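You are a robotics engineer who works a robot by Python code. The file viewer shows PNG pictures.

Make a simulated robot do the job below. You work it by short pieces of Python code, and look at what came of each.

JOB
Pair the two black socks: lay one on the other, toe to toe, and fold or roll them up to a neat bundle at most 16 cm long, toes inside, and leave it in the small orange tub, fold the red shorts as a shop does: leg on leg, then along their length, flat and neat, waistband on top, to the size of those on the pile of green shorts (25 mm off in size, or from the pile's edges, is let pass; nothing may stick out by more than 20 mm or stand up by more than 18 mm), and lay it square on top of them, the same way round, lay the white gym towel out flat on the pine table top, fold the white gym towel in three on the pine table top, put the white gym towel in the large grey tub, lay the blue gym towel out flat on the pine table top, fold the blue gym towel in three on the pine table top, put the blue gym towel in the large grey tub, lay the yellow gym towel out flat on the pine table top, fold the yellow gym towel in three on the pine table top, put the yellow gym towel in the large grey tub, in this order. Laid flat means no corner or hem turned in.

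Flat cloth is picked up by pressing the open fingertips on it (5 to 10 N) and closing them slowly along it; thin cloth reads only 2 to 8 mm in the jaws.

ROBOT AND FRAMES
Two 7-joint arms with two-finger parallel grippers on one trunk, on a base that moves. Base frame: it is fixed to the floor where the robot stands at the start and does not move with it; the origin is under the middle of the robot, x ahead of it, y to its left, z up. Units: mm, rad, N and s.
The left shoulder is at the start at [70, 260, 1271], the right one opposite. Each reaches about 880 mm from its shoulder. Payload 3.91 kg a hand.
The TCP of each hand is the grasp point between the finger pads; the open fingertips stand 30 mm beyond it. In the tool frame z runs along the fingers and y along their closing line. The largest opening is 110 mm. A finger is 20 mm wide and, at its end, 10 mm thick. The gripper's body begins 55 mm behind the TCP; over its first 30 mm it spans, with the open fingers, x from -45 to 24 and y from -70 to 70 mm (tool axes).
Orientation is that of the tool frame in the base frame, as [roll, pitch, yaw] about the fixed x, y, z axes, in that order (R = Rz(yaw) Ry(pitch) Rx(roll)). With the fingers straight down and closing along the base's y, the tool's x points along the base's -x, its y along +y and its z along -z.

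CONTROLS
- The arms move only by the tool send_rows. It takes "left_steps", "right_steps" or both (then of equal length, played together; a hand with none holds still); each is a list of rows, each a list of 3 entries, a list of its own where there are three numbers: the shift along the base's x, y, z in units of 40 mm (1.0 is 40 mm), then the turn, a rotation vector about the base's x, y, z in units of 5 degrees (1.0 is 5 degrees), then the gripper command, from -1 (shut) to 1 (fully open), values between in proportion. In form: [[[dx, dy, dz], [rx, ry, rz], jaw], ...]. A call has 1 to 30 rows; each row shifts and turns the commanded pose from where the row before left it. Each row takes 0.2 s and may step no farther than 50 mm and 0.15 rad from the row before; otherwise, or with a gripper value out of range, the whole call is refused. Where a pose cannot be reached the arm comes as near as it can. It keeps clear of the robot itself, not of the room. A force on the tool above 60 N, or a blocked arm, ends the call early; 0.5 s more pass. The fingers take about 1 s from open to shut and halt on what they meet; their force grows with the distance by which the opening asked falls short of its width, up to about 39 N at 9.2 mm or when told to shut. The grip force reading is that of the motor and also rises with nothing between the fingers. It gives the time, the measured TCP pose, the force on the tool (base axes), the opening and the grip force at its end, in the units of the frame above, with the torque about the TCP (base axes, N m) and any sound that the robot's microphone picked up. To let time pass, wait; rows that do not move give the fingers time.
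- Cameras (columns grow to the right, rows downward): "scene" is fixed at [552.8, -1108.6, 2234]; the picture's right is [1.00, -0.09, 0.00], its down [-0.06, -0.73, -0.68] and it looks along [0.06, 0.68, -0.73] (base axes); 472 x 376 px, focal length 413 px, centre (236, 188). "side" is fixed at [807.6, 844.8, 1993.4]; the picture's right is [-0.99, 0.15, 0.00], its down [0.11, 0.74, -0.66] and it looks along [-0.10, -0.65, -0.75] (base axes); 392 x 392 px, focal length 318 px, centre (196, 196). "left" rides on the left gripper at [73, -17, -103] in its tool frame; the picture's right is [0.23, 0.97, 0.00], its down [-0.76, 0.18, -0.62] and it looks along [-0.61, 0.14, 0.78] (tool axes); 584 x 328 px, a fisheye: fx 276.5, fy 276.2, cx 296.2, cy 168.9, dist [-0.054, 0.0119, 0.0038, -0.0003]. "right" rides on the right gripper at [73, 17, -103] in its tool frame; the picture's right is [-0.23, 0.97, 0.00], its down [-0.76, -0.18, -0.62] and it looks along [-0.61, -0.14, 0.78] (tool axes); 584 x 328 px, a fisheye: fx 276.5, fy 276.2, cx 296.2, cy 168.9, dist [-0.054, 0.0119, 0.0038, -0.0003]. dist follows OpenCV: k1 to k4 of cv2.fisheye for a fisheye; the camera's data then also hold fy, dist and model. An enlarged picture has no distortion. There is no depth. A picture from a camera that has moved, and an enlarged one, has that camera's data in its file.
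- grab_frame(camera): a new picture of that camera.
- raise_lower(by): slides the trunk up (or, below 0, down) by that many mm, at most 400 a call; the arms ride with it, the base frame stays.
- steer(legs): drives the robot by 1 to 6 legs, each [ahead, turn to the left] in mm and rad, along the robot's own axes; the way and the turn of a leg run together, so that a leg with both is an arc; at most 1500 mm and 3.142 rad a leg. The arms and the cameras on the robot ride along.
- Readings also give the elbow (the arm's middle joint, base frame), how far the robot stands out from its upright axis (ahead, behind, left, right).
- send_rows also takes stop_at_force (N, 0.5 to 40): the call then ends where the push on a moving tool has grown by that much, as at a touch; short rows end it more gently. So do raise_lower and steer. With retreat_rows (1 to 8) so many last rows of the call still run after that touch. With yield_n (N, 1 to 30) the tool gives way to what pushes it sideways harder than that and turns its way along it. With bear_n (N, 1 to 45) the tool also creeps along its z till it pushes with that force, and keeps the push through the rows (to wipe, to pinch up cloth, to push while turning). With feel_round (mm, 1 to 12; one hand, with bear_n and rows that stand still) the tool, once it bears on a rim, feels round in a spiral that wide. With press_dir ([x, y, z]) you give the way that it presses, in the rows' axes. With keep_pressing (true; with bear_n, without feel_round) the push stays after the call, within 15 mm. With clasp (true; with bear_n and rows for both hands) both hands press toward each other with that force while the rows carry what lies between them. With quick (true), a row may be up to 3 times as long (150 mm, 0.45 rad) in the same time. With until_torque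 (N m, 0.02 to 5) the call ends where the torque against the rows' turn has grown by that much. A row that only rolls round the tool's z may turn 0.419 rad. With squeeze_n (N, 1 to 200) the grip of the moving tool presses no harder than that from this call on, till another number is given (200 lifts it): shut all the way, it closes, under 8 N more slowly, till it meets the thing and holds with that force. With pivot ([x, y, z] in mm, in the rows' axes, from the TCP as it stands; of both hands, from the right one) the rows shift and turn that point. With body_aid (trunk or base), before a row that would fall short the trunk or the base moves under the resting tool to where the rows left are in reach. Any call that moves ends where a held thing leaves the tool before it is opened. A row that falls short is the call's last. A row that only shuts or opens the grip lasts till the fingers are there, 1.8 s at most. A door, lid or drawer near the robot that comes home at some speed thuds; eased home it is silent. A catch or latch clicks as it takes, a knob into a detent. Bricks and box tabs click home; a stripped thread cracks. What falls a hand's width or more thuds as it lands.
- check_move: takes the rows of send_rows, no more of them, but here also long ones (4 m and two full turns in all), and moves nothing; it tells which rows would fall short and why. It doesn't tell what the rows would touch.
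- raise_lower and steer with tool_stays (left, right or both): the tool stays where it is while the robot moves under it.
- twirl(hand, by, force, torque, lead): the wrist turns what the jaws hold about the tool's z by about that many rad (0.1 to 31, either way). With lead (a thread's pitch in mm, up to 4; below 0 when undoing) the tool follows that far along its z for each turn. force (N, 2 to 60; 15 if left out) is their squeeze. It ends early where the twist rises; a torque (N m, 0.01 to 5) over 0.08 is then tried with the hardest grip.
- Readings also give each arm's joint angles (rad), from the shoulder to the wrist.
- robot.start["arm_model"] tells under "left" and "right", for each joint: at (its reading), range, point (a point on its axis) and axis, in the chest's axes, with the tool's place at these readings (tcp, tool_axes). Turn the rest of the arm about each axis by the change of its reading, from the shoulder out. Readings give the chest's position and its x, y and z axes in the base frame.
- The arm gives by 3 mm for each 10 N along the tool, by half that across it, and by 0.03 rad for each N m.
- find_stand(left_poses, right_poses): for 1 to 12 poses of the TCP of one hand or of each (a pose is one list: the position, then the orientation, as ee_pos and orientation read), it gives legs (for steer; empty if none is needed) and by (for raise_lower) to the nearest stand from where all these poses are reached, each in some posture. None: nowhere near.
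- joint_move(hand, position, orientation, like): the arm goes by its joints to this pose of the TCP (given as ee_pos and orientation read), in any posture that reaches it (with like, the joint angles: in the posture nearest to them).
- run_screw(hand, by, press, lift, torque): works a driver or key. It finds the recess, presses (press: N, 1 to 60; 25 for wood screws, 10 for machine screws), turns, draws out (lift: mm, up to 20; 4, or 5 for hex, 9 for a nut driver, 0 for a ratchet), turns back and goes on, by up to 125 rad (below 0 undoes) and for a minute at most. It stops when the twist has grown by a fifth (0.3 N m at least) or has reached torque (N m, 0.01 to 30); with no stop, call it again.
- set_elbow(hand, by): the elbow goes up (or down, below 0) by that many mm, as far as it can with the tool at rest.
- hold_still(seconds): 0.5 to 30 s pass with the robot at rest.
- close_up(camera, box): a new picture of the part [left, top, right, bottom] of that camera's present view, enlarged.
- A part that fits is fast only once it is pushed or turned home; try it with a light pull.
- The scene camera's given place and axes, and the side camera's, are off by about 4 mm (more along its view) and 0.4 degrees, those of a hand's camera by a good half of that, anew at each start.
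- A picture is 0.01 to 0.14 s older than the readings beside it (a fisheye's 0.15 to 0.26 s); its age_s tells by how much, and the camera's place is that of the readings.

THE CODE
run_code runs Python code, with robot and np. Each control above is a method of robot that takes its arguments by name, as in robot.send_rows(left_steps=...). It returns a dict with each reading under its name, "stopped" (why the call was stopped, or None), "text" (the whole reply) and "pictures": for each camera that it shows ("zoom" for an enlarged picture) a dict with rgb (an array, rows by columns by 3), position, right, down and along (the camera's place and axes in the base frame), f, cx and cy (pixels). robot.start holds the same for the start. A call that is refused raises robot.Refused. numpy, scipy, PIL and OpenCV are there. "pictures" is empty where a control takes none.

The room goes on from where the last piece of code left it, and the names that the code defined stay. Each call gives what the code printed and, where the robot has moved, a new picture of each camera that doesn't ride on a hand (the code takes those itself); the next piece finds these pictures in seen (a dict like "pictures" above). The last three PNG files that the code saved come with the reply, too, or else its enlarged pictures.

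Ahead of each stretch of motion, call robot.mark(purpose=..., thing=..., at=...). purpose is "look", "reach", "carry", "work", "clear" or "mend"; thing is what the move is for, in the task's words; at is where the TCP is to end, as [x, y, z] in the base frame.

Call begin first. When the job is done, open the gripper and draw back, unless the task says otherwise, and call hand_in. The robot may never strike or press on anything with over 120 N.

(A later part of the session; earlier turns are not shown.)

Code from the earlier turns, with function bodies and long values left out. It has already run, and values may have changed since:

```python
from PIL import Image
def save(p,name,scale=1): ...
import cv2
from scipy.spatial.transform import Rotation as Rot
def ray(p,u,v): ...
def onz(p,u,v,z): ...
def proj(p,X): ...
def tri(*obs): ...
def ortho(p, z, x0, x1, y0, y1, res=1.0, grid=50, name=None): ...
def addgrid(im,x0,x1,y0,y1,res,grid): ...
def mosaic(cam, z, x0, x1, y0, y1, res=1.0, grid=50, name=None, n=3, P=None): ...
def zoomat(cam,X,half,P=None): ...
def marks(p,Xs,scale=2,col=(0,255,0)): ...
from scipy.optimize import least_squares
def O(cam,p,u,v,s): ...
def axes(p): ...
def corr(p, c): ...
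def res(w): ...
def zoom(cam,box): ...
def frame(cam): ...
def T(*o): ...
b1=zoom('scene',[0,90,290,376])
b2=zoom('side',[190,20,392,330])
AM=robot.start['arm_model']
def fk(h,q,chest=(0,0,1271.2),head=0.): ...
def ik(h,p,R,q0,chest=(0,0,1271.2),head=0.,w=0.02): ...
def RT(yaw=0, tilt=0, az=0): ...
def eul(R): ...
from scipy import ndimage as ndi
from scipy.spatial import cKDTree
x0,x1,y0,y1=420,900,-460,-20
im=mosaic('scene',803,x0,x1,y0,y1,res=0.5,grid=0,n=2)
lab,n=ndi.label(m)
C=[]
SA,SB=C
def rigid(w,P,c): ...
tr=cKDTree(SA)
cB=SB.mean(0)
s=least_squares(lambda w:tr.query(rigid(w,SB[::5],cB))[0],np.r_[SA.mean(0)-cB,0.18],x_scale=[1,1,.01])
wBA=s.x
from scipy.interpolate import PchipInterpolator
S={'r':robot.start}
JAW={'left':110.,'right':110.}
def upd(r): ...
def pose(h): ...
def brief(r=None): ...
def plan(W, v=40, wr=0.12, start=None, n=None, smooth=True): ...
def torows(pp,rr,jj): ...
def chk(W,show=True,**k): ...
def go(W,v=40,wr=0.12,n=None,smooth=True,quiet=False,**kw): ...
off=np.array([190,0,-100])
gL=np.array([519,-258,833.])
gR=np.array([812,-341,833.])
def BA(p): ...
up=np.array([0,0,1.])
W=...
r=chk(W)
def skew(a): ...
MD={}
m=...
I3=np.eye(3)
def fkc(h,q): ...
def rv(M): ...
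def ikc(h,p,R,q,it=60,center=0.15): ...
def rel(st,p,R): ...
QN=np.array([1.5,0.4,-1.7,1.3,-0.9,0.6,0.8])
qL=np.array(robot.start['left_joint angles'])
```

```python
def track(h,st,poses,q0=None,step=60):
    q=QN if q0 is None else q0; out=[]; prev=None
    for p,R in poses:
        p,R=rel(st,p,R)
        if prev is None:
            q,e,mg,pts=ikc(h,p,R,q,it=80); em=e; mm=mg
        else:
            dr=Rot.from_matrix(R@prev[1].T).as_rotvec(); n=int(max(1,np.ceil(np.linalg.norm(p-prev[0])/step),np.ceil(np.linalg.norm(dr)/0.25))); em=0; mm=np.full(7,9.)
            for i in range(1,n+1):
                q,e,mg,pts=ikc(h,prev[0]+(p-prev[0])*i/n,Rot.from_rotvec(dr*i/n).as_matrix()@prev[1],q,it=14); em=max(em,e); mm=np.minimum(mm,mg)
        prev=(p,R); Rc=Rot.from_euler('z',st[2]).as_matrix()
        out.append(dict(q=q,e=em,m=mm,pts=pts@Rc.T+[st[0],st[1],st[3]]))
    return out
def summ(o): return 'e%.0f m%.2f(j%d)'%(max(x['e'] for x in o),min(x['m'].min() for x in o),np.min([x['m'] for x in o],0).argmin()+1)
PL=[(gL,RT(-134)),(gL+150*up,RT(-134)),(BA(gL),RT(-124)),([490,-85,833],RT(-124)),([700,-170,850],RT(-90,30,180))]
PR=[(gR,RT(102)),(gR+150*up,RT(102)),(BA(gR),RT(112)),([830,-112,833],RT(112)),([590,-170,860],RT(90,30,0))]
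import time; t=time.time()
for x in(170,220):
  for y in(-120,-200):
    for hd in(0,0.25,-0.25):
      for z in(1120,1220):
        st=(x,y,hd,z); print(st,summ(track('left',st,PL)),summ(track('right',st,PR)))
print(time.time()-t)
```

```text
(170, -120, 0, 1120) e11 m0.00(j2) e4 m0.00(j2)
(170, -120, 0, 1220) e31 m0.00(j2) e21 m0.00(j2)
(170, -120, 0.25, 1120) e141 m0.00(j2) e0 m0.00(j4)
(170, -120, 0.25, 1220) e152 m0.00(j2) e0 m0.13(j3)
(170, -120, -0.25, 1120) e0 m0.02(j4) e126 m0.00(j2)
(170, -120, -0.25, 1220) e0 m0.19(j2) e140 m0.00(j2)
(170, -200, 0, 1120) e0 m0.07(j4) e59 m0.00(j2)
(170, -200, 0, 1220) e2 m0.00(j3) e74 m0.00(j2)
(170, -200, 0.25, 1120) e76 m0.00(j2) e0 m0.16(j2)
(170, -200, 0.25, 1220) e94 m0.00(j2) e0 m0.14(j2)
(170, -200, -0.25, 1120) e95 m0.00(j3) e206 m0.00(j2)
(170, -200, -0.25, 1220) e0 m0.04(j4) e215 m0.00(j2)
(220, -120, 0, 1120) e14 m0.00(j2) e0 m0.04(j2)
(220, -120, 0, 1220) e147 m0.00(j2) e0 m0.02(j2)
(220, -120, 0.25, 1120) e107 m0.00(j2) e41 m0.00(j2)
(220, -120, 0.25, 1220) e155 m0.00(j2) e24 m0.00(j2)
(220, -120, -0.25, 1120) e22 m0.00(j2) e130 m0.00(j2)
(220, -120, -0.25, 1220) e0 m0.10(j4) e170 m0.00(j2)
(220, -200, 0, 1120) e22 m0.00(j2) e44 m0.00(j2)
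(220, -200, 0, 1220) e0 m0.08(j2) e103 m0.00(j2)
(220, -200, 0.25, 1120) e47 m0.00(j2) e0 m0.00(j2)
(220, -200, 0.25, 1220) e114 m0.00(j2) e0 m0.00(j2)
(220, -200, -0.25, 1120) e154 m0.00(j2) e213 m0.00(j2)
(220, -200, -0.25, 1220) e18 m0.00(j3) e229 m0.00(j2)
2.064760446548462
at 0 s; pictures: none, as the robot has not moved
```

```python
def wsmap(R,dz,h='left',xs=range(900,200,-50),ys=range(700,-301,-50)):
    print('dz',dz); print('     '+''.join('%5d'%y for y in ys))
    for x in xs:
        s=''
        for y in ys:
            q,e,mg,pts=ikc(h,np.array([x,y,dz]),R,QN,it=50)
            s+='    .' if e>2 else '%5.1f'%mg[:6].min()
        print('%4d '%x+s)
wsmap(RT(-90),833-1270);wsmap(RT(-90),833-1120); wsmap(RT(-90,30,0),833-1200)
```

```text
dz -437
       700  650  600  550  500  450  400  350  300  250  200  150  100   50    0  -50 -100 -150 -200 -250 -300
 900     .    .    .    .    .    .    .    .    .    .    .    .    .    .    .    .    .    .    .    .    .
 850     .    .    .    .    .    .    .    .    .    .    .    .    .    .    .    .    .    .    .    .    .
 800     .    .    .    .    .    .    .    .    .    .    .    .    .    .    .    .    .    .    .    .    .
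 750     .    .    .    .    .    .    .    .    .    .    .    .    .    .    .    .    .    .    .    .    .
 700     .    .    .    .    .    .    .    .    .    .    .    .    .    .    .    .    .    .    .    .    .
 650     .    .    .    .    .  0.2  0.4  0.4  0.4  0.4  0.4  0.4  0.2    .    .    .    .    .    .    .    .
 600     .    .    .  0.3  0.4  0.4  0.4  0.4  0.4  0.4  0.4  0.4  0.4  0.3  0.1    .    .    .    .    .    .
 550     .  0.1  0.4  0.4  0.4  0.4  0.4  0.4  0.4  0.4  0.4  0.4  0.4  0.4  0.3  0.1    .    .    .    .    .
 500   0.2  0.4  0.4  0.4  0.4  0.4  0.4  0.4  0.4  0.4  0.4  0.4  0.4  0.4  0.3  0.2  0.0    .    .    .    .
 450   0.5  0.4  0.4  0.4  0.4  0.4  0.4  0.4  0.4  0.4  0.4  0.4  0.4  0.4  0.3  0.2  0.1    .    .    .    .
 400   0.5  0.5  0.4  0.4  0.4  0.4  0.4  0.4  0.4  0.4  0.4  0.4  0.4  0.4  0.3  0.2  0.1    .    .    .    .
 350   0.5  0.5  0.5  0.4  0.4  0.4  0.4  0.4  0.3  0.3  0.4  0.4  0.4  0.4  0.3  0.2  0.1    .    .    .    .
 300   0.5  0.5  0.5  0.5  0.5  0.4  0.3  0.2  0.2  0.2  0.2  0.3  0.3  0.3  0.2  0.1  0.0    .    .    .    .
 250   0.6  0.6  0.6  0.5  0.4  0.3  0.2  0.1  0.1  0.1  0.1  0.1  0.2  0.2  0.1  0.1  0.0    .    .    .    .
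dz -287
       700  650  600  550  500  450  400  350  300  250  200  150  100   50    0  -50 -100 -150 -200 -250 -300
 900     .    .    .    .    .    .    .    .    .    .    .    .    .    .    .    .    .    .    .    .    .
 850     .    .    .    .    .    .    .    .    .    .    .    .    .    .    .    .    .    .    .    .    .
 800     .    .    .    .    .    .    .    .    .    .    .    .    .    .    .    .    .    .    .    .    .
 750     .    .    .    .    .    .    .    .    .    .    .    .    .    .    .    .    .    .    .    .    .
 700     .    .    .    .    .    .    .  0.1  0.2  0.2  0.1  0.0    .    .    .    .    .    .    .    .    .
 650     .    .    .    .  0.2  0.3  0.3  0.3  0.3  0.3  0.3  0.3  0.3  0.2  0.1    .    .    .    .    .    .
 600     .    .  0.2  0.2  0.3  0.3  0.3  0.3  0.3  0.4  0.4  0.4  0.4  0.4  0.2  0.1    .    .    .    .    .
 550     .  0.2  0.2  0.2  0.3  0.3  0.3  0.3  0.3  0.4  0.4  0.4  0.4  0.4  0.3  0.2  0.0    .    .    .    .
 500   0.2  0.2  0.2  0.2  0.2  0.3  0.3  0.3  0.3  0.4  0.4  0.4  0.4  0.4  0.3  0.2  0.1    .    .    .    .
 450   0.2  0.2  0.2  0.2  0.2  0.2  0.3  0.3  0.3  0.4  0.4  0.4  0.4  0.4  0.3  0.2  0.1    .    .    .    .
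 400   0.1  0.1  0.1  0.1  0.1  0.2  0.2  0.3  0.2  0.2  0.2  0.3  0.4  0.4  0.3  0.2  0.1  0.0    .    .    .
 350   0.0  0.0  0.0  0.0  0.1  0.1  0.2  0.1  0.0  0.0  0.1  0.1  0.2  0.3  0.3  0.2  0.1    .    .    .    .
 300   0.5  0.5  0.5  0.3  0.0  0.1  0.0    .    .    .    .    .  0.0  0.2  0.2  0.1  0.0    .    .    .    .
 250   0.6  0.6  0.4  0.3  0.1    .    .    .    .    .    .    .    .  0.0  0.1  0.0    .    .    .    .    .
dz -367
       700  650  600  550  500  450  400  350  300  250  200  150  100   50    0  -50 -100 -150 -200 -250 -300
 900     .    .    .    .    .    .    .    .    .    .    .    .    .    .    .    .    .    .    .    .    .
 850     .    .    .    .    .    .    .    .    .    .    .    .    .    .    .    .    .    .    .    .    .
 800     .    .    .    .    .    .  0.2  0.4  0.4  0.4  0.4  0.2    .    .    .    .    .    .    .    .    .
 750     .    .    .  0.3  0.5  0.7  0.7  0.7  0.6  0.6  0.6  0.6  0.4  0.3  0.0    .    .    .    .    .    .
 700     .  0.0  0.5  0.7  0.7  0.7  0.7  0.7  0.6  0.6  0.6  0.5  0.5  0.4  0.3  0.2  0.0    .    .    .    .
 650   0.3  0.7  0.8  0.7  0.7  0.7  0.7  0.6  0.6  0.6  0.5  0.5  0.5  0.4  0.4  0.2  0.1    .    .    .    .
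 600   0.7  0.8  0.8  0.8  0.7  0.7  0.7  0.6  0.6  0.5  0.5  0.4  0.4  0.4  0.4  0.2  0.1  0.1    .    .    .
 550   0.8  0.8  0.8  0.8  0.7  0.7  0.6  0.6  0.5  0.5  0.4  0.4  0.4  0.3  0.3  0.2  0.1  0.0    .    .    .
 500   0.8  0.9  0.8  0.8  0.7  0.6  0.5  0.4  0.4  0.4  0.4  0.3  0.3  0.3  0.3  0.2  0.1  0.0  0.0    .    .
 450   0.9  0.9  0.8  0.6  0.5  0.4  0.3  0.3  0.2  0.2  0.3  0.3  0.3  0.2  0.2  0.1  0.0    .  0.0    .    .
 400   0.9  0.8  0.6  0.5  0.4  0.3  0.2  0.1  0.1  0.1  0.1  0.1  0.2  0.1  0.0  0.0    .    .    .    .    .
 350   0.8  0.7  0.6  0.4  0.3  0.2  0.1  0.0    .    .    .    .  0.0    .    .    .    .    .    .    .    .
 300   0.7  0.6  0.5  0.3  0.2  0.1  0.0    .    .    .    .    .    .    .    .    .    .    .    .    .    .
 250   0.7  0.6  0.4  0.3  0.2  0.0    .    .    .    .    .    .    .    .    .    .    .    .    .    .    .
at 0 s; pictures: none, as the robot has not moved
```

```python
def score(st,jobs):
    sc=9
    for h,poses in jobs:
        for p,R in poses:
            q,e,mg,pts=ikc(h,*rel(st,p,R),QN,it=40)
            sc=min(sc,mg[:6].min() if e<2 else -e/300)
    return sc
jobs=[('left',[(gL,RT(-134)),((gL+BA(gL))/2+150*up,RT(-130)),(BA(gL),RT(-124))]),('right',[(gR,RT(102)),((gR+BA(gR))/2+150*up,RT(107)),(BA(gR),RT(112))])]
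res_=[]
for x in(180,220,260):
  for hd in(0,0.15,0.3,0.45,0.6):
    for dy in(-30,0,30):
      for z in(1170,1220,1270):
        y=-190+dy-np.tan(hd)*(650-x)*0.9
        st=(x,round(y),hd,z); res_.append((round(score(st,jobs),2),st))
res_.sort(reverse=True); print(res_[:15]); print([r for r in res_ if r[1][2]==0][:5])
```

```text
[(np.float64(0.22), (260, -430, 0.6, 1270)), (np.float64(0.21), (260, -430, 0.6, 1220)), (np.float64(0.19), (260, -430, 0.6, 1170)), (np.float64(0.19), (220, -425, 0.6, 1220)), (np.float64(0.19), (220, -425, 0.6, 1170)), (np.float64(0.18), (260, -460, 0.6, 1170)), (np.float64(0.18), (220, -377, 0.45, 1170)), (np.float64(0.16), (260, -400, 0.6, 1270)), (np.float64(0.14), (260, -360, 0.45, 1270)), (np.float64(0.14), (260, -400, 0.6, 1220)), (np.float64(0.13), (260, -400, 0.6, 1170)), (np.float64(0.13), (260, -460, 0.6, 1220)), (np.float64(0.13), (220, -347, 0.45, 1270)), (np.float64(0.13), (220, -377, 0.45, 1220)), (np.float64(0.13), (180, -364, 0.45, 1170))]
[(np.float64(0.03), (260, -190, 0, 1270)), (np.float64(0.02), (220, -160, 0, 1270)), (np.float64(0.02), (220, -190, 0, 1170)), (np.float64(0.01), (260, -190, 0, 1220)), (np.float64(0.01), (220, -160, 0, 1220))]
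at 0 s; pictures: none, as the robot has not moved
```

```python
jobs2=[('right',[(gL,RT(46)),((gL+BA(gL))/2+150*up,RT(50)),(BA(gL),RT(56))]),('left',[(gR,RT(-78)),((gR+BA(gR))/2+150*up,RT(-73)),(BA(gR),RT(-68))])]
res_=[]
for x in(220,260,300,340):
  for hd in(-0.3,-0.45,-0.6,-0.75,-0.9):
    for dy in(-60,-30,0,30):
      for z in(1200,1270):
        y=-190+dy-np.tan(hd)*(650-x)*0.9
        st=(x,round(y),hd,z); res_.append((round(float(score(st,jobs2)),2),st))
res_.sort(reverse=True); print(res_[:20])
for hd in(-0.3,-0.45,-0.6): print([r for r in res_ if r[1][2]==hd][:4])
```

```text
[(0.17, (340, 132, -0.9, 1200)), (0.14, (340, 102, -0.9, 1270)), (0.1, (340, 102, -0.9, 1200)), (0.1, (300, 73, -0.75, 1200)), (0.08, (340, 70, -0.75, 1270)), (0.06, (300, 43, -0.75, 1270)), (0.04, (340, 70, -0.75, 1200)), (0.04, (340, 40, -0.75, 1270)), (0.03, (300, 26, -0.6, 1200)), (0.02, (300, 43, -0.75, 1200)), (0.01, (300, -4, -0.6, 1270)), (0.0, (340, 100, -0.75, 1200)), (0.0, (340, 40, -0.75, 1200)), (0.0, (340, 10, -0.75, 1270)), (0.0, (340, 1, -0.6, 1270)), (0.0, (300, -4, -0.6, 1200)), (0.0, (300, -38, -0.45, 1200)), (0.0, (260, -10, -0.6, 1270)), (0.0, (260, -10, -0.6, 1200)), (0.0, (260, -50, -0.45, 1200))]
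[(-0.05, (260, -111, -0.3, 1200)), (-0.06, (300, -93, -0.3, 1270)), (-0.06, (260, -111, -0.3, 1270)), (-0.06, (220, -130, -0.3, 1270))]
[(0.0, (300, -38, -0.45, 1200)), (0.0, (260, -50, -0.45, 1200)), (-0.01, (220, -63, -0.45, 1200)), (-0.02, (300, -68, -0.45, 1270))]
[(0.03, (300, 26, -0.6, 1200)), (0.01, (300, -4, -0.6, 1270)), (0.0, (340, 1, -0.6, 1270)), (0.0, (300, -4, -0.6, 1200))]
at 0 s; pictures: none, as the robot has not moved
```

```python
for u,v in[(610,460),(684,467),(533,379),(724,530),(820,525)]: print(onz(b2,u/2.7,v/2.7,0).round())
print('table leg',onz(b1,845/2.5,818/2.5,775).round())
st=(260,-430,0.6,1271)
PL=[(gL+80*up,RT(-134)),(gL,RT(-134)),(gL+150*up,RT(-134)),(BA(gL),RT(-124)),([480,-80,833],RT(-124)),([700,-170,850],RT(-90,30,180))]
PR=[(gR+80*up,RT(102)),(gR,RT(102)),(gR+150*up,RT(102)),(BA(gR),RT(112)),([830,-112,833],RT(112)),([590,-170,860],RT(90,30,0)),([650,-170,833],RT(0)),([990,-395,850],RT(0,30,0))]
for st in[(260,-430,0.6,1271),(290,-430,0.6,1271),(290,-450,0.7,1271),(290,-430,0.6,1230)]:
  print(st)
  for h,P in(('left',PL),('right',PR)):
    for o in track(h,st,P): print(h,round(o['e']),o['m'].min().round(2),o['q'].round(2),o['pts'][3].round())
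```

```text
[ -118. -1298.     0.]
[ -310. -1241.     0.]
[    8. -1680.     0.]
[-334. -993.    0.]
[-587. -974.    0.]
table leg [ 671. -490.  775.]
(260, -430, 0.6, 1271)
left 0 0.21 [ 1.66 -0.19 -2.04  2.09 -1.1  -0.16  0.86] [ 529.  -52. 1289.]
left 0 0.22 [ 1.41 -0.17 -2.1   1.92 -1.14 -0.31  0.69] [ 520.  -46. 1198.]
left 0 0.21 [ 1.87 -0.18 -1.96  2.19 -1.04 -0.    0.94] [ 518.  -55. 1368.]
left 0 0.32 [ 1.46  0.29 -2.13  1.99 -1.06 -0.33  0.45] [ 426.   99. 1213.]
left 0 0.39 [ 1.45  0.35 -2.13  2.04 -1.07 -0.36  0.44] [ 408.  114. 1210.]
left 79 0.0 [ 1.55 -0.4  -2.57  0.93 -0.94  0.88  0.83] [ 545. -118. 1239.]
right 0 0.39 [ 1.67  0.51 -2.11  1.78 -1.08 -0.01  1.63] [ 839. -546. 1291.]
right 0 0.41 [ 1.47  0.49 -2.06  1.63 -1.04 -0.12  1.52] [ 835. -539. 1221.]
right 0 0.36 [ 1.85  0.52 -2.13  1.87 -1.1   0.11  1.7 ] [ 832. -554. 1350.]
right 0 0.22 [ 1.4  -0.18 -2.18  0.65 -1.07  0.33  1.18] [ 709. -326. 1192.]
right 0 0.0 [ 1.37 -0.29 -2.57  0.41 -0.87  0.71  1.29] [ 678. -307. 1175.]
right 19 0.0 [ 1.46 -0.4  -2.15  1.58 -1.47 -0.36  2.68] [ 643. -275. 1218.]
right 79 0.0 [ 1.02 -0.06 -1.26  0.96 -1.47 -0.58  3.  ] [ 702. -378. 1082.]
right 81 0.0 [ 1.05  0.7  -1.27  1.38 -1.16 -0.85  2.61] [ 814. -633. 1124.]
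(290, -430, 0.6, 1271)
left 0 0.2 [ 1.65 -0.2  -2.06  2.2  -1.11 -0.22  0.96] [ 560.  -54. 1287.]
left 0 0.21 [ 1.41 -0.17 -2.13  2.02 -1.15 -0.37  0.79] [ 549.  -45. 1194.]
left 0 0.2 [ 1.87 -0.19 -1.96  2.3  -1.04 -0.06  1.05] [ 548.  -59. 1370.]
left 0 0.22 [ 1.44  0.33 -2.14  2.09 -1.08 -0.4   0.5 ] [ 444.  109. 1208.]
left 0 0.38 [ 1.43  0.39 -2.14  2.13 -1.08 -0.43  0.48] [ 425.  124. 1205.]
left 53 0.0 [ 1.56 -0.4  -2.57  0.99 -0.95  0.87  0.86] [ 575. -118. 1241.]
right 0 0.39 [ 1.68  0.49 -2.11  1.88 -1.08 -0.05  1.74] [ 868. -539. 1292.]
right 0 0.41 [ 1.47  0.48 -2.07  1.72 -1.04 -0.17  1.61] [ 864. -534. 1221.]
right 0 0.37 [ 1.86  0.5  -2.13  1.97 -1.1   0.08  1.81] [ 860. -547. 1354.]
right 0 0.26 [ 1.42 -0.14 -2.1   0.82 -1.08  0.22  1.28] [ 749. -334. 1198.]
right 0 0.16 [ 1.39 -0.24 -2.27  0.55 -1.04  0.43  1.19] [ 721. -313. 1188.]
right 43 0.0 [ 1.45 -0.4  -2.12  1.62 -1.47 -0.37  2.71] [ 673. -275. 1214.]
right 94 0.0 [ 0.96 -0.1  -1.21  0.96 -1.47 -0.67  3.  ] [ 714. -373. 1066.]
right 100 0.0 [ 1.04  0.7  -1.29  1.49 -1.25 -0.89  2.76] [ 842. -636. 1121.]
(290, -450, 0.7, 1271)
left 0 0.2 [ 1.65 -0.21 -2.05  2.13 -1.1  -0.18  0.81] [ 522.  -51. 1287.]
left 0 0.21 [ 1.41 -0.18 -2.11  1.96 -1.15 -0.33  0.64] [ 511.  -45. 1196.]
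left 0 0.2 [ 1.87 -0.19 -1.96  2.23 -1.04 -0.02  0.89] [ 511.  -56. 1368.]
left 0 0.3 [ 1.46  0.28 -2.13  1.98 -1.06 -0.32  0.36] [ 406.   90. 1213.]
left 0 0.39 [ 1.45  0.34 -2.12  2.02 -1.07 -0.35  0.33] [ 386.  104. 1211.]
left 96 0.0 [ 1.58 -0.4  -2.57  1.02 -0.87  0.84  0.84] [ 543. -111. 1250.]
right 0 0.38 [ 1.68  0.58 -2.11  1.93 -1.09 -0.08  1.79] [ 884. -534. 1290.]
right 0 0.4 [ 1.46  0.57 -2.07  1.78 -1.04 -0.2   1.67] [ 880. -530. 1220.]
right 0 0.35 [ 1.87  0.59 -2.14  2.02 -1.11  0.05  1.87] [ 877. -543. 1351.]
right 0 0.37 [ 1.43 -0.03 -2.09  0.91 -1.07  0.19  1.35] [ 770. -335. 1203.]
right 0 0.3 [ 1.4  -0.1  -2.15  0.67 -1.07  0.32  1.22] [ 749. -319. 1193.]
right 25 0.0 [ 1.47 -0.4  -2.16  1.6  -1.47 -0.31  2.78] [ 657. -257. 1221.]
right 102 0.0 [ 0.92 -0.04 -1.12  0.97 -1.47 -0.73  3.  ] [ 719. -372. 1055.]
right 111 0.0 [ 0.96  0.78 -1.2   1.55 -1.31 -0.92  2.83] [ 856. -636. 1116.]
(290, -430, 0.6, 1230)
left 0 0.2 [ 1.78 -0.2  -2.    2.26 -1.07 -0.13  1.02] [ 556.  -58. 1295.]
left 0 0.2 [ 1.53 -0.19 -2.1   2.12 -1.13 -0.3   0.88] [ 558.  -50. 1200.]
left 0 0.18 [ 2.   -0.17 -1.9   2.34 -0.99  0.05  1.07] [ 532.  -60. 1376.]
left 0 0.16 [ 1.56  0.32 -2.16  2.19 -1.08 -0.33  0.59] [ 452.  109. 1211.]
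left 0 0.28 [ 1.56  0.38 -2.16  2.23 -1.09 -0.36  0.57] [ 433.  123. 1207.]
left 46 0.0 [ 1.67 -0.4  -2.57  1.08 -0.9   0.93  0.92] [ 576. -117. 1238.]
right 0 0.38 [ 1.79  0.5  -2.13  1.94 -1.08  0.02  1.79] [ 864. -542. 1288.]
right 0 0.39 [ 1.58  0.49 -2.1   1.81 -1.06 -0.11  1.68] [ 867. -536. 1217.]
right 0 0.37 [ 1.97  0.5  -2.14  2.   -1.1   0.17  1.83] [ 852. -553. 1348.]
right 0 0.29 [ 1.52 -0.11 -2.11  0.96 -1.09  0.25  1.36] [ 763. -339. 1194.]
right 0 0.22 [ 1.49 -0.18 -2.18  0.72 -1.09  0.38  1.23] [ 743. -323. 1183.]
right 45 0.0 [ 1.58 -0.4  -2.08  1.72 -1.47 -0.27  2.77] [ 676. -272. 1217.]
right 129 0.0 [ 1.13 -0.16 -1.38  0.84 -1.47 -0.4   3.  ] [ 721. -341. 1078.]
right 135 0.0 [ 1.21  0.72 -1.45  1.58 -1.34 -0.79  2.94] [ 858. -631. 1125.]
at 0 s; pictures: none, as the robot has not moved
```

```python
st=(260,-430,0.6,1271)
def relz(st,p,R):
    p,R=rel((st[0],st[1],st[2],0),p,R); return p,R
pL,RL=relz(st,gL+150*up,RT(-134)); pR,RR=relz(st,gR+150*up,RT(102)); print(pL,pR)
robot.mark(purpose='reach',thing='black sock',at=gL.tolist())
W={'left':[(pL,RL,52)]}
r=chk(W)
if 'short' not in r['text']:
    go(W)
    r=upd(robot.joint_move(hand='right',position=pR.tolist(),orientation=eul(RR),like=[1.85,0.52,-2.13,1.87,-1.1,0.11,1.7])); brief()
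```

```text
[310.88042969  -4.28467484 983.        ] [ 505.83843956 -238.22777559  983.        ]
25 rows: every row is in reach
t 6.1 stopped: None | base [2.1, 0.4, -0.001] chest z 1272.1
  left [311.5, -6.0, 982.4] [-179.9   -0.3   11.8] F [0.3, 0.0, 0.0] w 51.0 gf 0.1 elb [423.0, 160.0, 1370.0] q [ 1.87 -0.19 -1.97  2.19 -1.03 -0.01  0.95]
  right [292.7, -120.7, 1563.5] [-1.800e+02 -1.000e-01 -1.799e+02] F [0.0, 0.1, 0.2] w 110.0 gf 0.0 elb [161.0, -347.0, 1630.0] q [ 2.94  0.3  -2.17  1.42  0.88  2.01 -1.35]
  >> left joints allow a turn about the tool's z of: [3.84, -2.094]
  off: {'left': [0.6, -1.7, -0.6]} 25 rows
t 9.8 stopped: None | base [2.1, 0.4, -0.001] chest z 1271.5
  left [311.9, -5.3, 982.2] [-179.9   -0.2   11.8] F [0.2, 0.2, -0.3] w 51.0 gf 0.0 elb [423.0, 161.0, 1370.0] q [ 1.88 -0.19 -1.97  2.19 -1.03 -0.01  0.95]
  right [506.1, -239.0, 982.8] [ 179.9    0.3 -112.6] F [-0.1, 0.0, 0.0] w 110.0 gf 0.1 elb [402.0, -431.0, 1341.0] q [ 1.82  0.54 -2.08  1.87 -1.14  0.1   1.69]
at 10 s; pictures: scene, side
```

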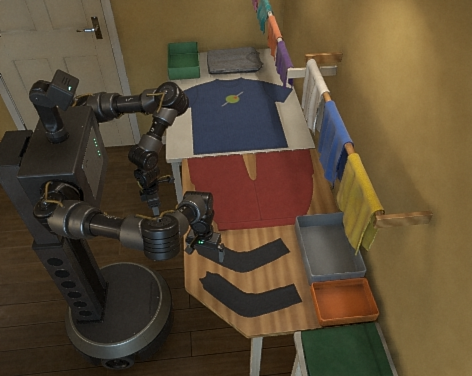

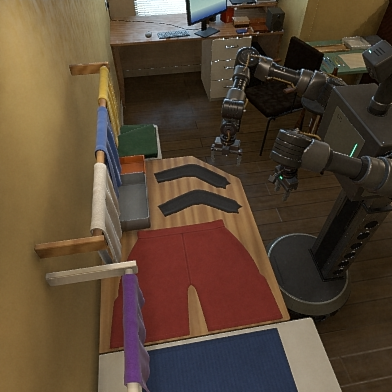

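```python
def wrap(a): return (a+np.pi)%(2*np.pi)-np.pi
def legs_to(x,y,hd,back=False):
    bx,by,bh=S['r']['robot x, y, heading']; a=np.arctan2(y-by,x-bx); d=np.hypot(x-bx,y-by)
    if back: a=wrap(a+np.pi); d=-d
    return [l for l in [[0.,float(wrap(a-bh))],[float(d),0.],[0.,float(wrap(hd-a))]] if abs(l[0])+abs(l[1])>0.01]
L=legs_to(260,-430,0.6); print(L)
robot.mark(purpose='reach',thing='black sock',at=(gR+150*up).tolist())
r=upd(robot.steer(legs=L)); brief()
save(frame('left'),'a.png',1.6); save(frame('right'),'b.png',1.6)
```

```text
[[0.0, -1.0299578839836139], [501.7534952543928, 0.0], [0.0, 1.6309578839836139]]
t 19.4 stopped: None | base [259.9, -430.9, 0.599] chest z 1271.5
  left [521.7, -260.5, 982.1] [-179.8   -0.2   46.1] F [0.1, 0.1, 0.0] w 51.0 gf 0.1 elb [520.0, -60.0, 1370.0] q [ 1.87 -0.19 -1.97  2.19 -1.03 -0.    0.95]
  right [813.4, -343.6, 982.3] [-1.798e+02 -1.000e-01 -7.820e+01] F [-0.1, -0.3, -0.1] w 110.0 gf 0.1 elb [836.0, -559.0, 1341.0] q [ 1.82  0.53 -2.08  1.87 -1.15  0.09  1.7 ]
at 19 s; pictures: scene, side, a.png, b.png
```

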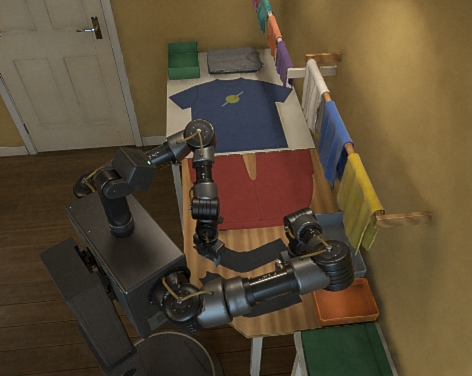

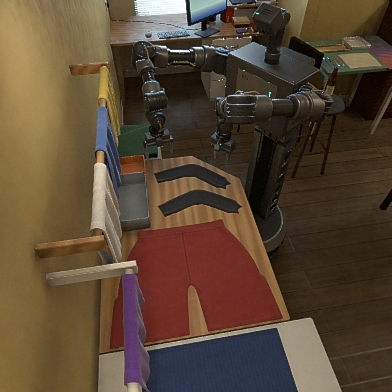

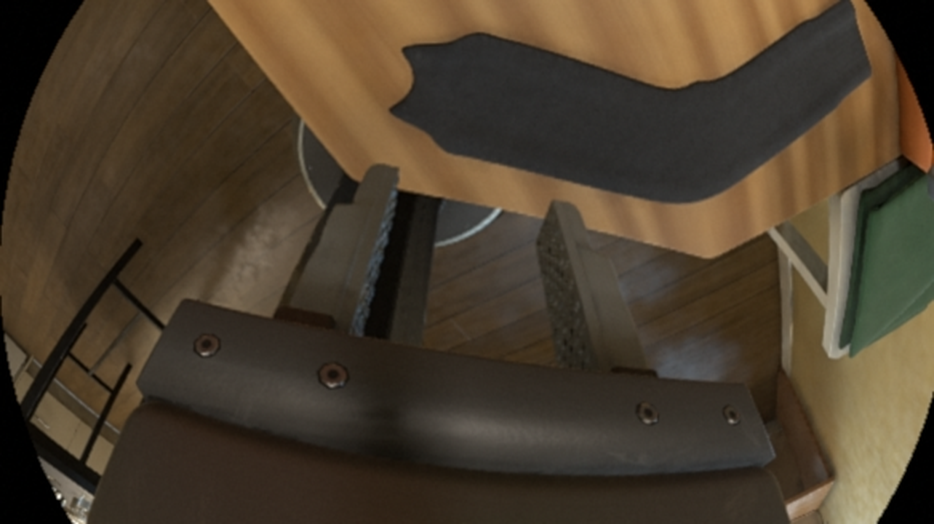

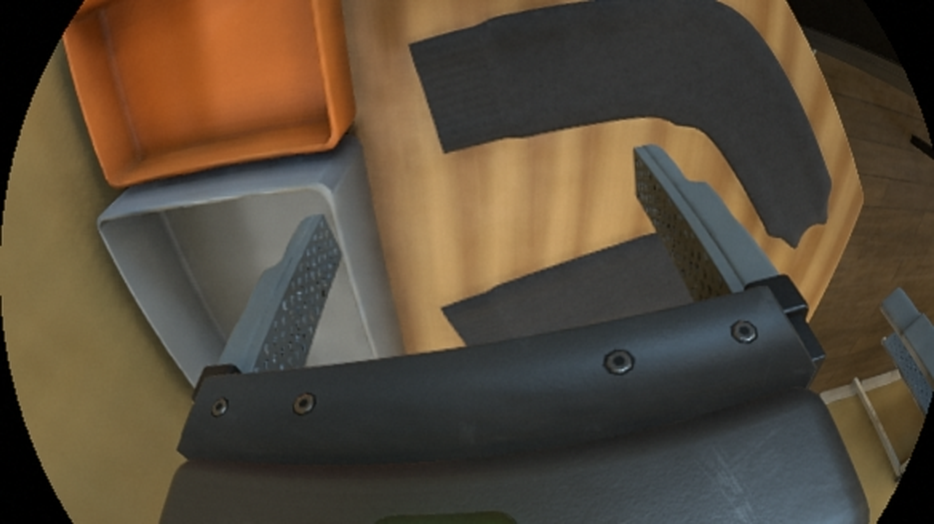

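```python
P1=frame('left');P2=frame('right')
c3=np.c_[SB,np.full(len(SB),803)][::25]
save(np.vstack([marks(P1,c3,1.6),marks(P2,c3,1.6)]),'a.png')
robot.mark(purpose='reach',thing='black sock',at=gL.tolist())
go({'left':[(gL+12*up,RT(-134),52)],'right':[(gR+12*up,RT(102),52)]},v=30)
save(np.vstack([marks(frame('left'),c3,1.6),marks(frame('right'),c3,1.6)]),'b.png')
```

```text
t 20.9 stopped: None | base [259.9, -430.9, 0.599] chest z 1271.5
  left [519.2, -257.7, 845.2] [-1.799e+02 -1.000e-01  4.600e+01] F [-0.1, 0.1, 0.0] w 51.0 gf 0.0 elb [524.0, -48.0, 1213.0] q [ 1.45 -0.17 -2.1   1.96 -1.14 -0.29  0.73]
  right [811.8, -340.5, 844.8] [ 1.80e+02  1.00e-01 -7.83e+01] F [0.2, -0.2, 0.0] w 52.0 gf 0.1 elb [837.0, -532.0, 1245.0] q [ 1.54  0.47 -2.16  1.66 -0.97 -0.08  1.57]
  >> left joints allow a turn about the tool's z of: [3.84, -2.269] | right joints allow a turn about the tool's z of: [1.571, -4.712]
  off: {'left': [0.2, 0.3, 0.2], 'right': [-0.2, 0.5, -0.2]} 5 rows
at 21 s; pictures: scene, side, a.png, b.png
```

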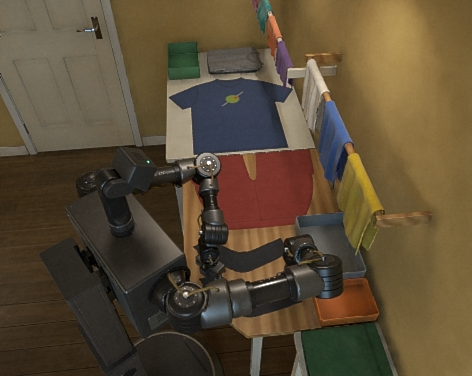

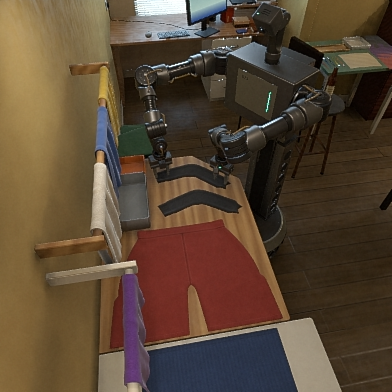

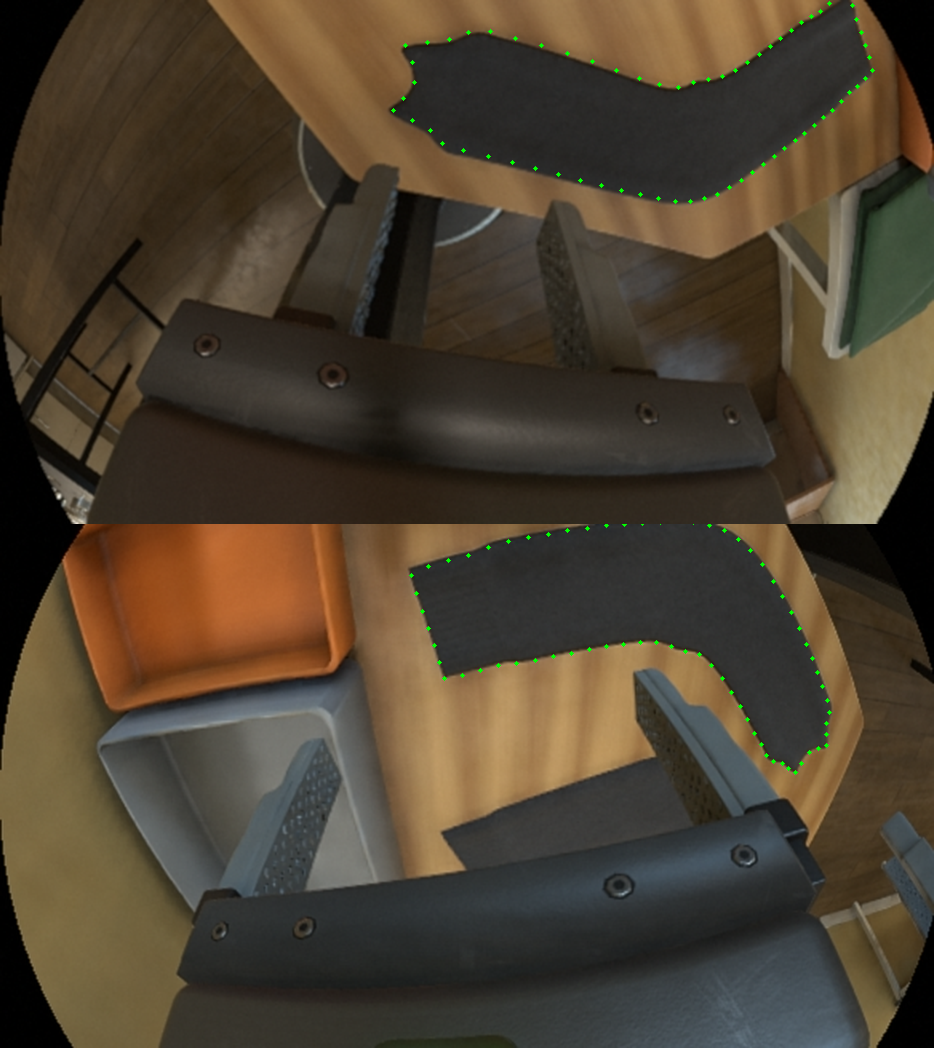

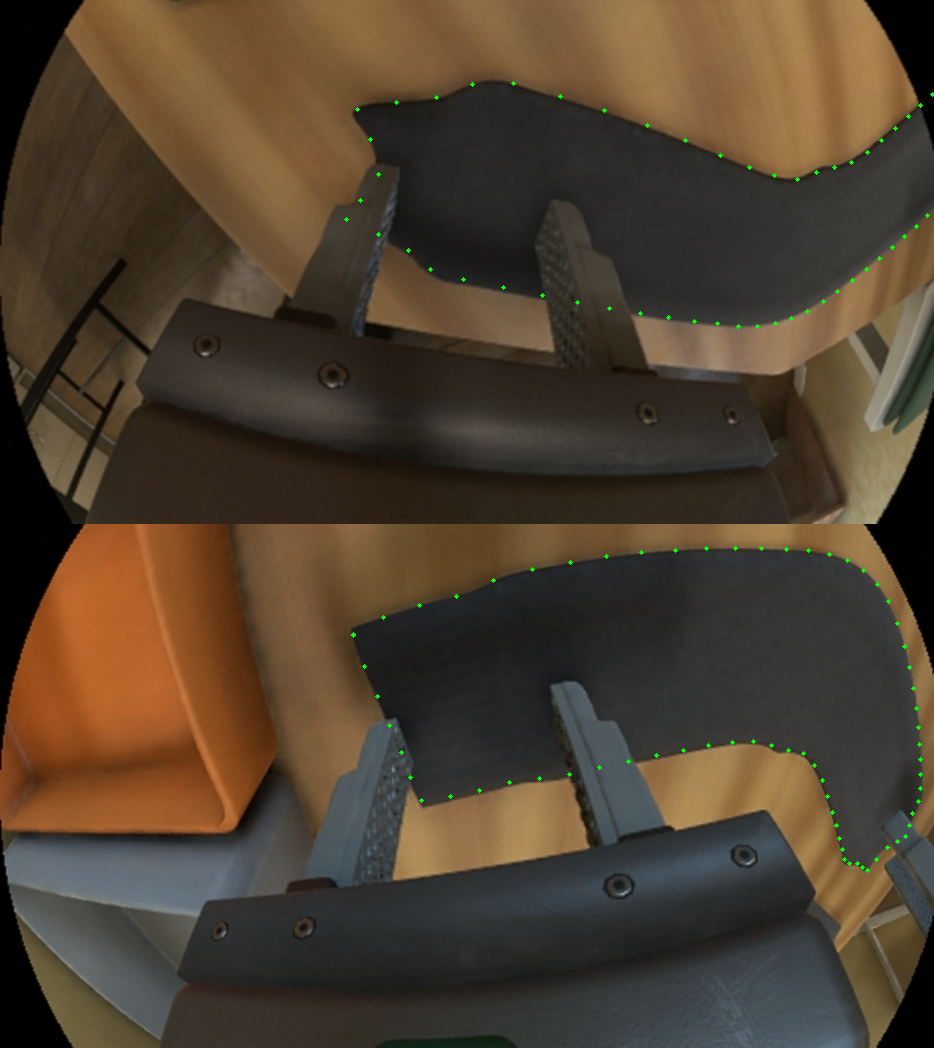

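```python
def still(hs,jaws,**kw):
    if not isinstance(jaws,dict): jaws={h:jaws for h in hs}
    r=upd(robot.send_rows(**{h+'_steps':[[[0,0,0],[0,0,0],float(j/55-1)] for j in jaws[h]] for h in hs},**kw))
    for h in hs: JAW[h]=jaws[h][-1]
    brief(r); return r
def hands(name='a.png',s=1.6,hs=('left','right')):
    ims=[frame(h)['rgb'] for h in hs]; save(np.vstack(ims),name,s)
BOTH=('left','right')
robot.mark(purpose='reach',thing='black sock',at=gL.tolist())
still(BOTH,[52]*6,bear_n=7)
hands()
```

```text
t 22.5 stopped: None | base [259.9, -430.9, 0.599] chest z 1271.7
  left [519.0, -257.8, 832.8] [-179.9   -0.2   46.1] F [0.0, -0.1, 1.6] w 51.0 gf 0.1 elb [522.9, -49.0, 1203.0] q [ 1.43 -0.18 -2.12  1.92 -1.12 -0.31  0.7 ]
  right [811.5, -341.0, 832.8] [-179.8    0.3  -78.3] F [-0.6, 0.3, 4.2] w 52.0 gf 0.0 elb [836.0, -531.0, 1236.0] q [ 1.52  0.46 -2.16  1.64 -0.95 -0.09  1.56]
  >> left joints allow a turn about the tool's z of: [3.84, -2.269] | right joints allow a turn about the tool's z of: [1.571, -4.712]
at 23 s; pictures: scene, side, a.png
```

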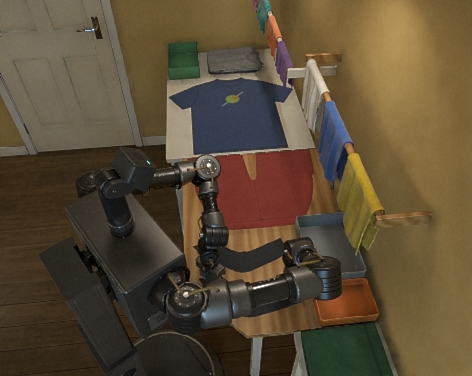

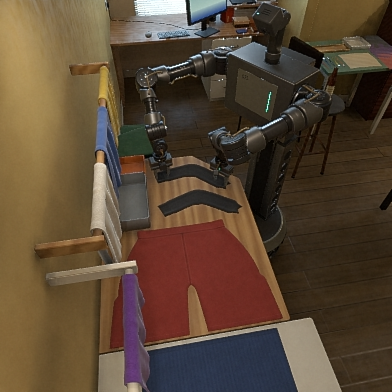

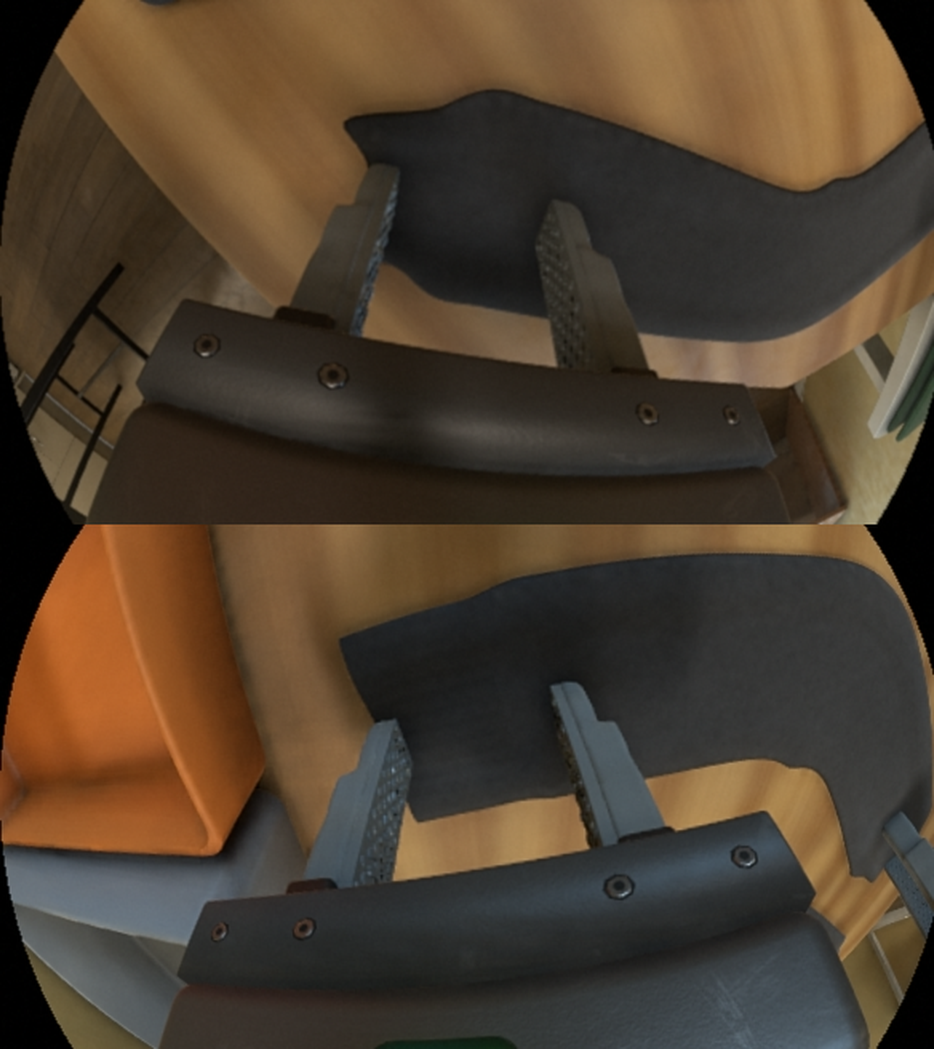

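```python
still(BOTH,[52,52,52]+list(np.linspace(46,0,9))+[0,0],bear_n=7)
hands()
```

```text
t 27.5 stopped: None | base [259.9, -430.9, 0.599] chest z 1271.7
  left [519.1, -258.3, 832.3] [179.8  -0.2  45.8] F [0.9, 0.9, 7.8] w 3.6 gf 40.0 elb [522.0, -48.0, 1202.0] q [ 1.42 -0.17 -2.12  1.92 -1.12 -0.32  0.7 ]
  right [810.9, -340.5, 832.6] [-1.798e+02 -1.000e-01 -7.820e+01] F [-2.1, -1.1, 7.3] w 3.9 gf 38.9 elb [835.0, -529.0, 1235.0] q [ 1.52  0.46 -2.16  1.63 -0.96 -0.09  1.56]
  >> left joints allow a turn about the tool's z of: [3.84, -2.269] | right joints allow a turn about the tool's z of: [1.571, -4.712]
at 29 s; pictures: scene, side, a.png
```

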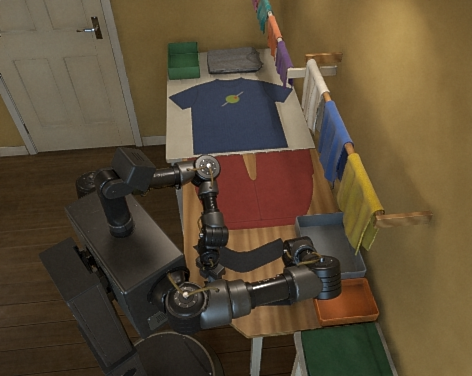

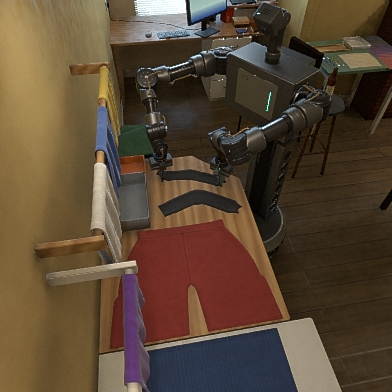

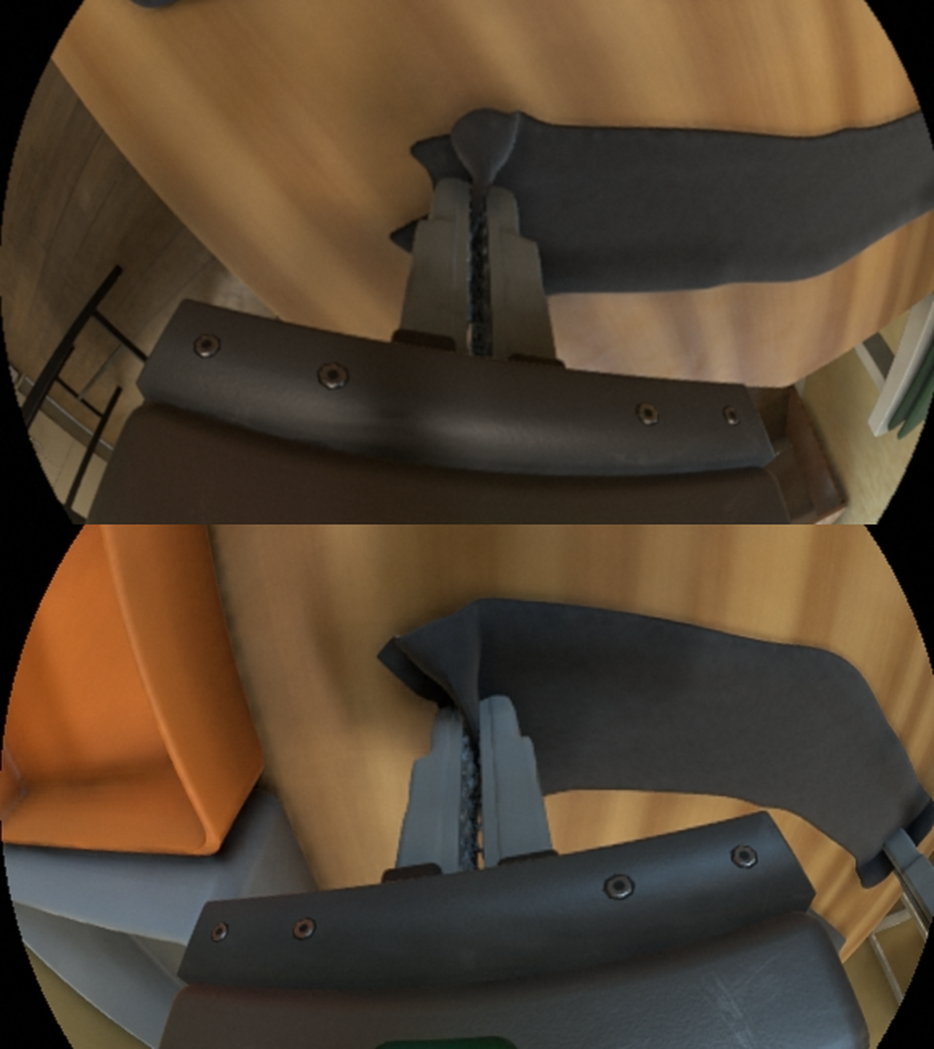

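```python
def u(a): return np.array([np.cos(np.radians(a)),np.sin(np.radians(a)),0.])
eL=BA(gL)+21*u(-34); eR=BA(gR)-21*u(22); print(eL,eR)
side=u(84)
robot.mark(purpose='carry',thing='black sock',at=eL.tolist())
W={'left':[(gL+12*u(-44)+70*up+15*side,RT(-132),0),(eL+125*up-60*side,RT(-124),0)],'right':[(gR-12*u(12)+70*up+15*side,RT(104),0),(eR+125*up-60*side,RT(112),0)]}
r=chk(W)
if 'short' not in r['text']:
    go(W,v=22); hands()
    save(zoomat('side',[650,-200,870],55),'b.png',2)
```

```text
[ 515.96266175 -104.36939236  833.        ] [ 782.08313926 -130.9613706   833.        ]
7 rows: every row is in reach
t 33.0 stopped: None | base [259.9, -430.9, 0.599] chest z 1271.3
  left [509.3, -162.9, 955.4] [-179.9    0.2   56. ] F [0.6, 0.4, -0.1] w 3.6 gf 39.2 elb [474.0, 51.0, 1309.0] q [ 1.7   0.12 -1.95  2.23 -1.2  -0.11  0.87]
  right [776.1, -190.5, 954.9] [-1.8e+02 -1.0e-01 -6.8e+01] F [-0.1, 0.1, 0.1] w 3.9 gf 39.5 elb [789.0, -411.0, 1309.0] q [ 1.71  0.13 -2.03  1.44 -1.15  0.19  1.53]
  >> left joints allow a turn about the tool's z of: [3.84, -2.094] | right joints allow a turn about the tool's z of: [1.571, -4.712]
  off: {'left': [-0.4, 1.1, -2.6], 'right': [0.3, 0.1, -3.1]} 11 rows
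at 34 s; pictures: scene, side, a.png, b.png
```

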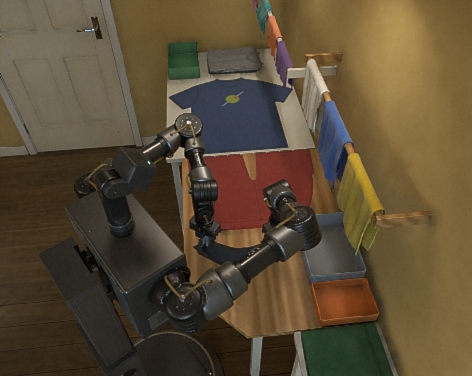

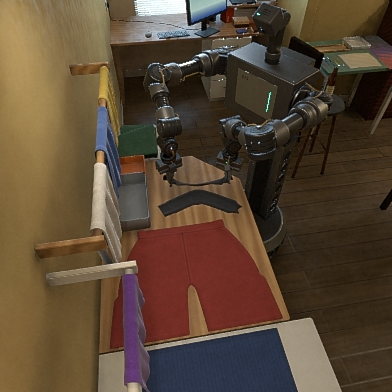

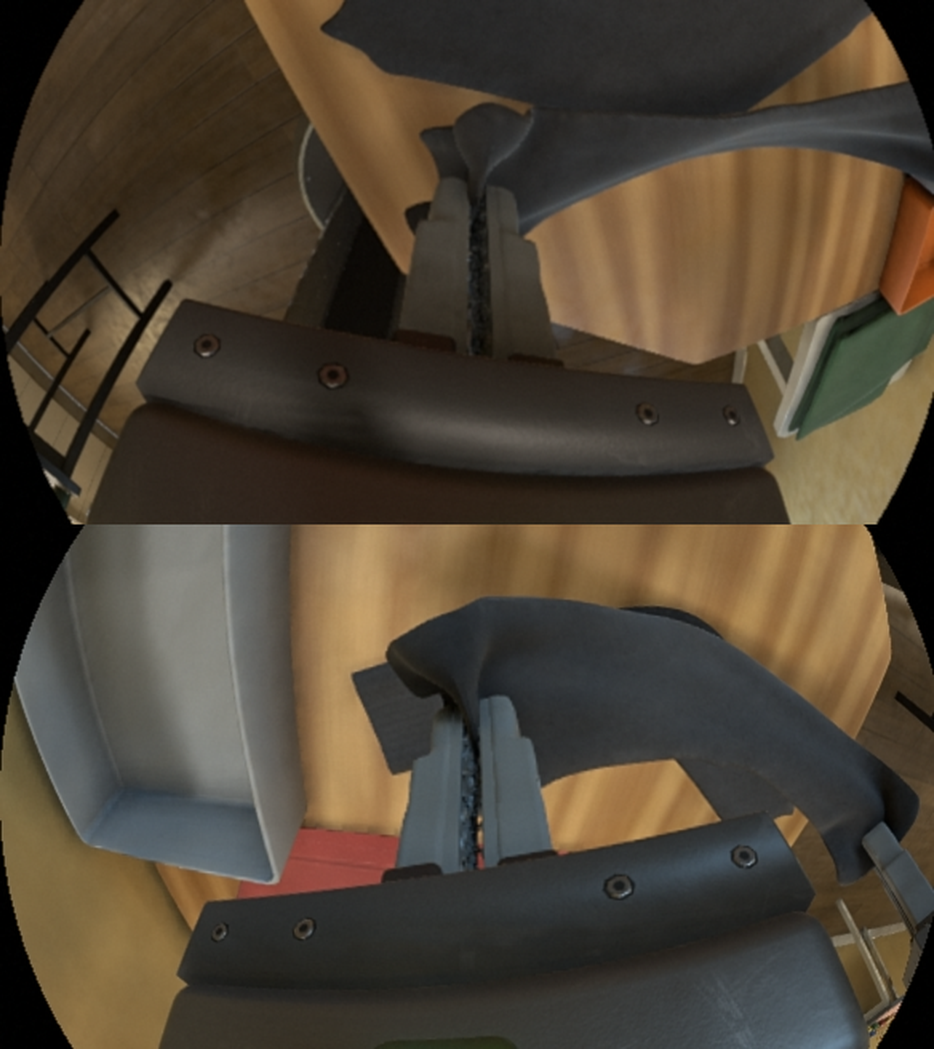

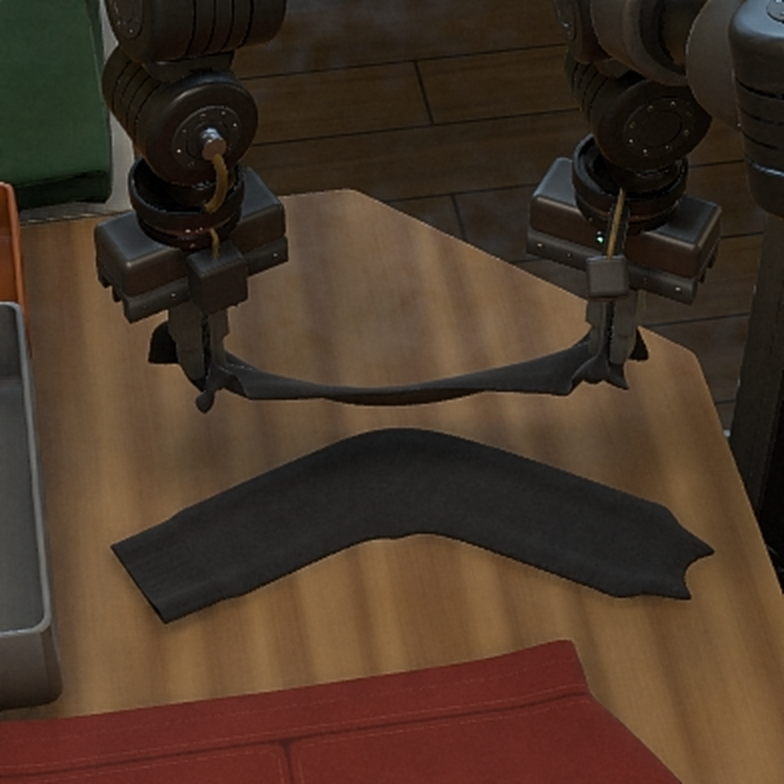

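```python
P2=frame('right'); Z=zoomat('side',[650,-200,870],55)
for uu,vv in[(600,76),(660,86),(700,98),(740,130)]:
    o,d=ray(P2,uu/1.6,vv/1.6); ts=np.linspace(100,400,301); X=o+ts[:,None]*d; pv=proj(Z,X)*2; i=np.argmin(np.abs(pv[:,1]-403)); print(X[i].round(),pv[i].round())
for uu,vv in[(600,240),(670,236),(720,238)]:
    o,d=ray(P2,uu/1.6,vv/1.6); ts=np.linspace(100,400,301); X=o+ts[:,None]*d; pv=proj(Z,X)*2; i=np.argmin(np.abs(pv[:,1]-392)); print(X[i].round(),pv[i].round())
```

```text
[ 718. -227.  841.] [288. 403.]
[ 680. -229.  833.] [343. 403.]
[ 650. -229.  828.] [385. 403.]
[ 618. -219.  834.] [433. 403.]
[ 721. -172.  911.] [290. 392.]
[ 684. -174.  902.] [347. 393.]
[ 650. -175.  896.] [397. 392.]
at 34 s; pictures: 113_zoom.png
```

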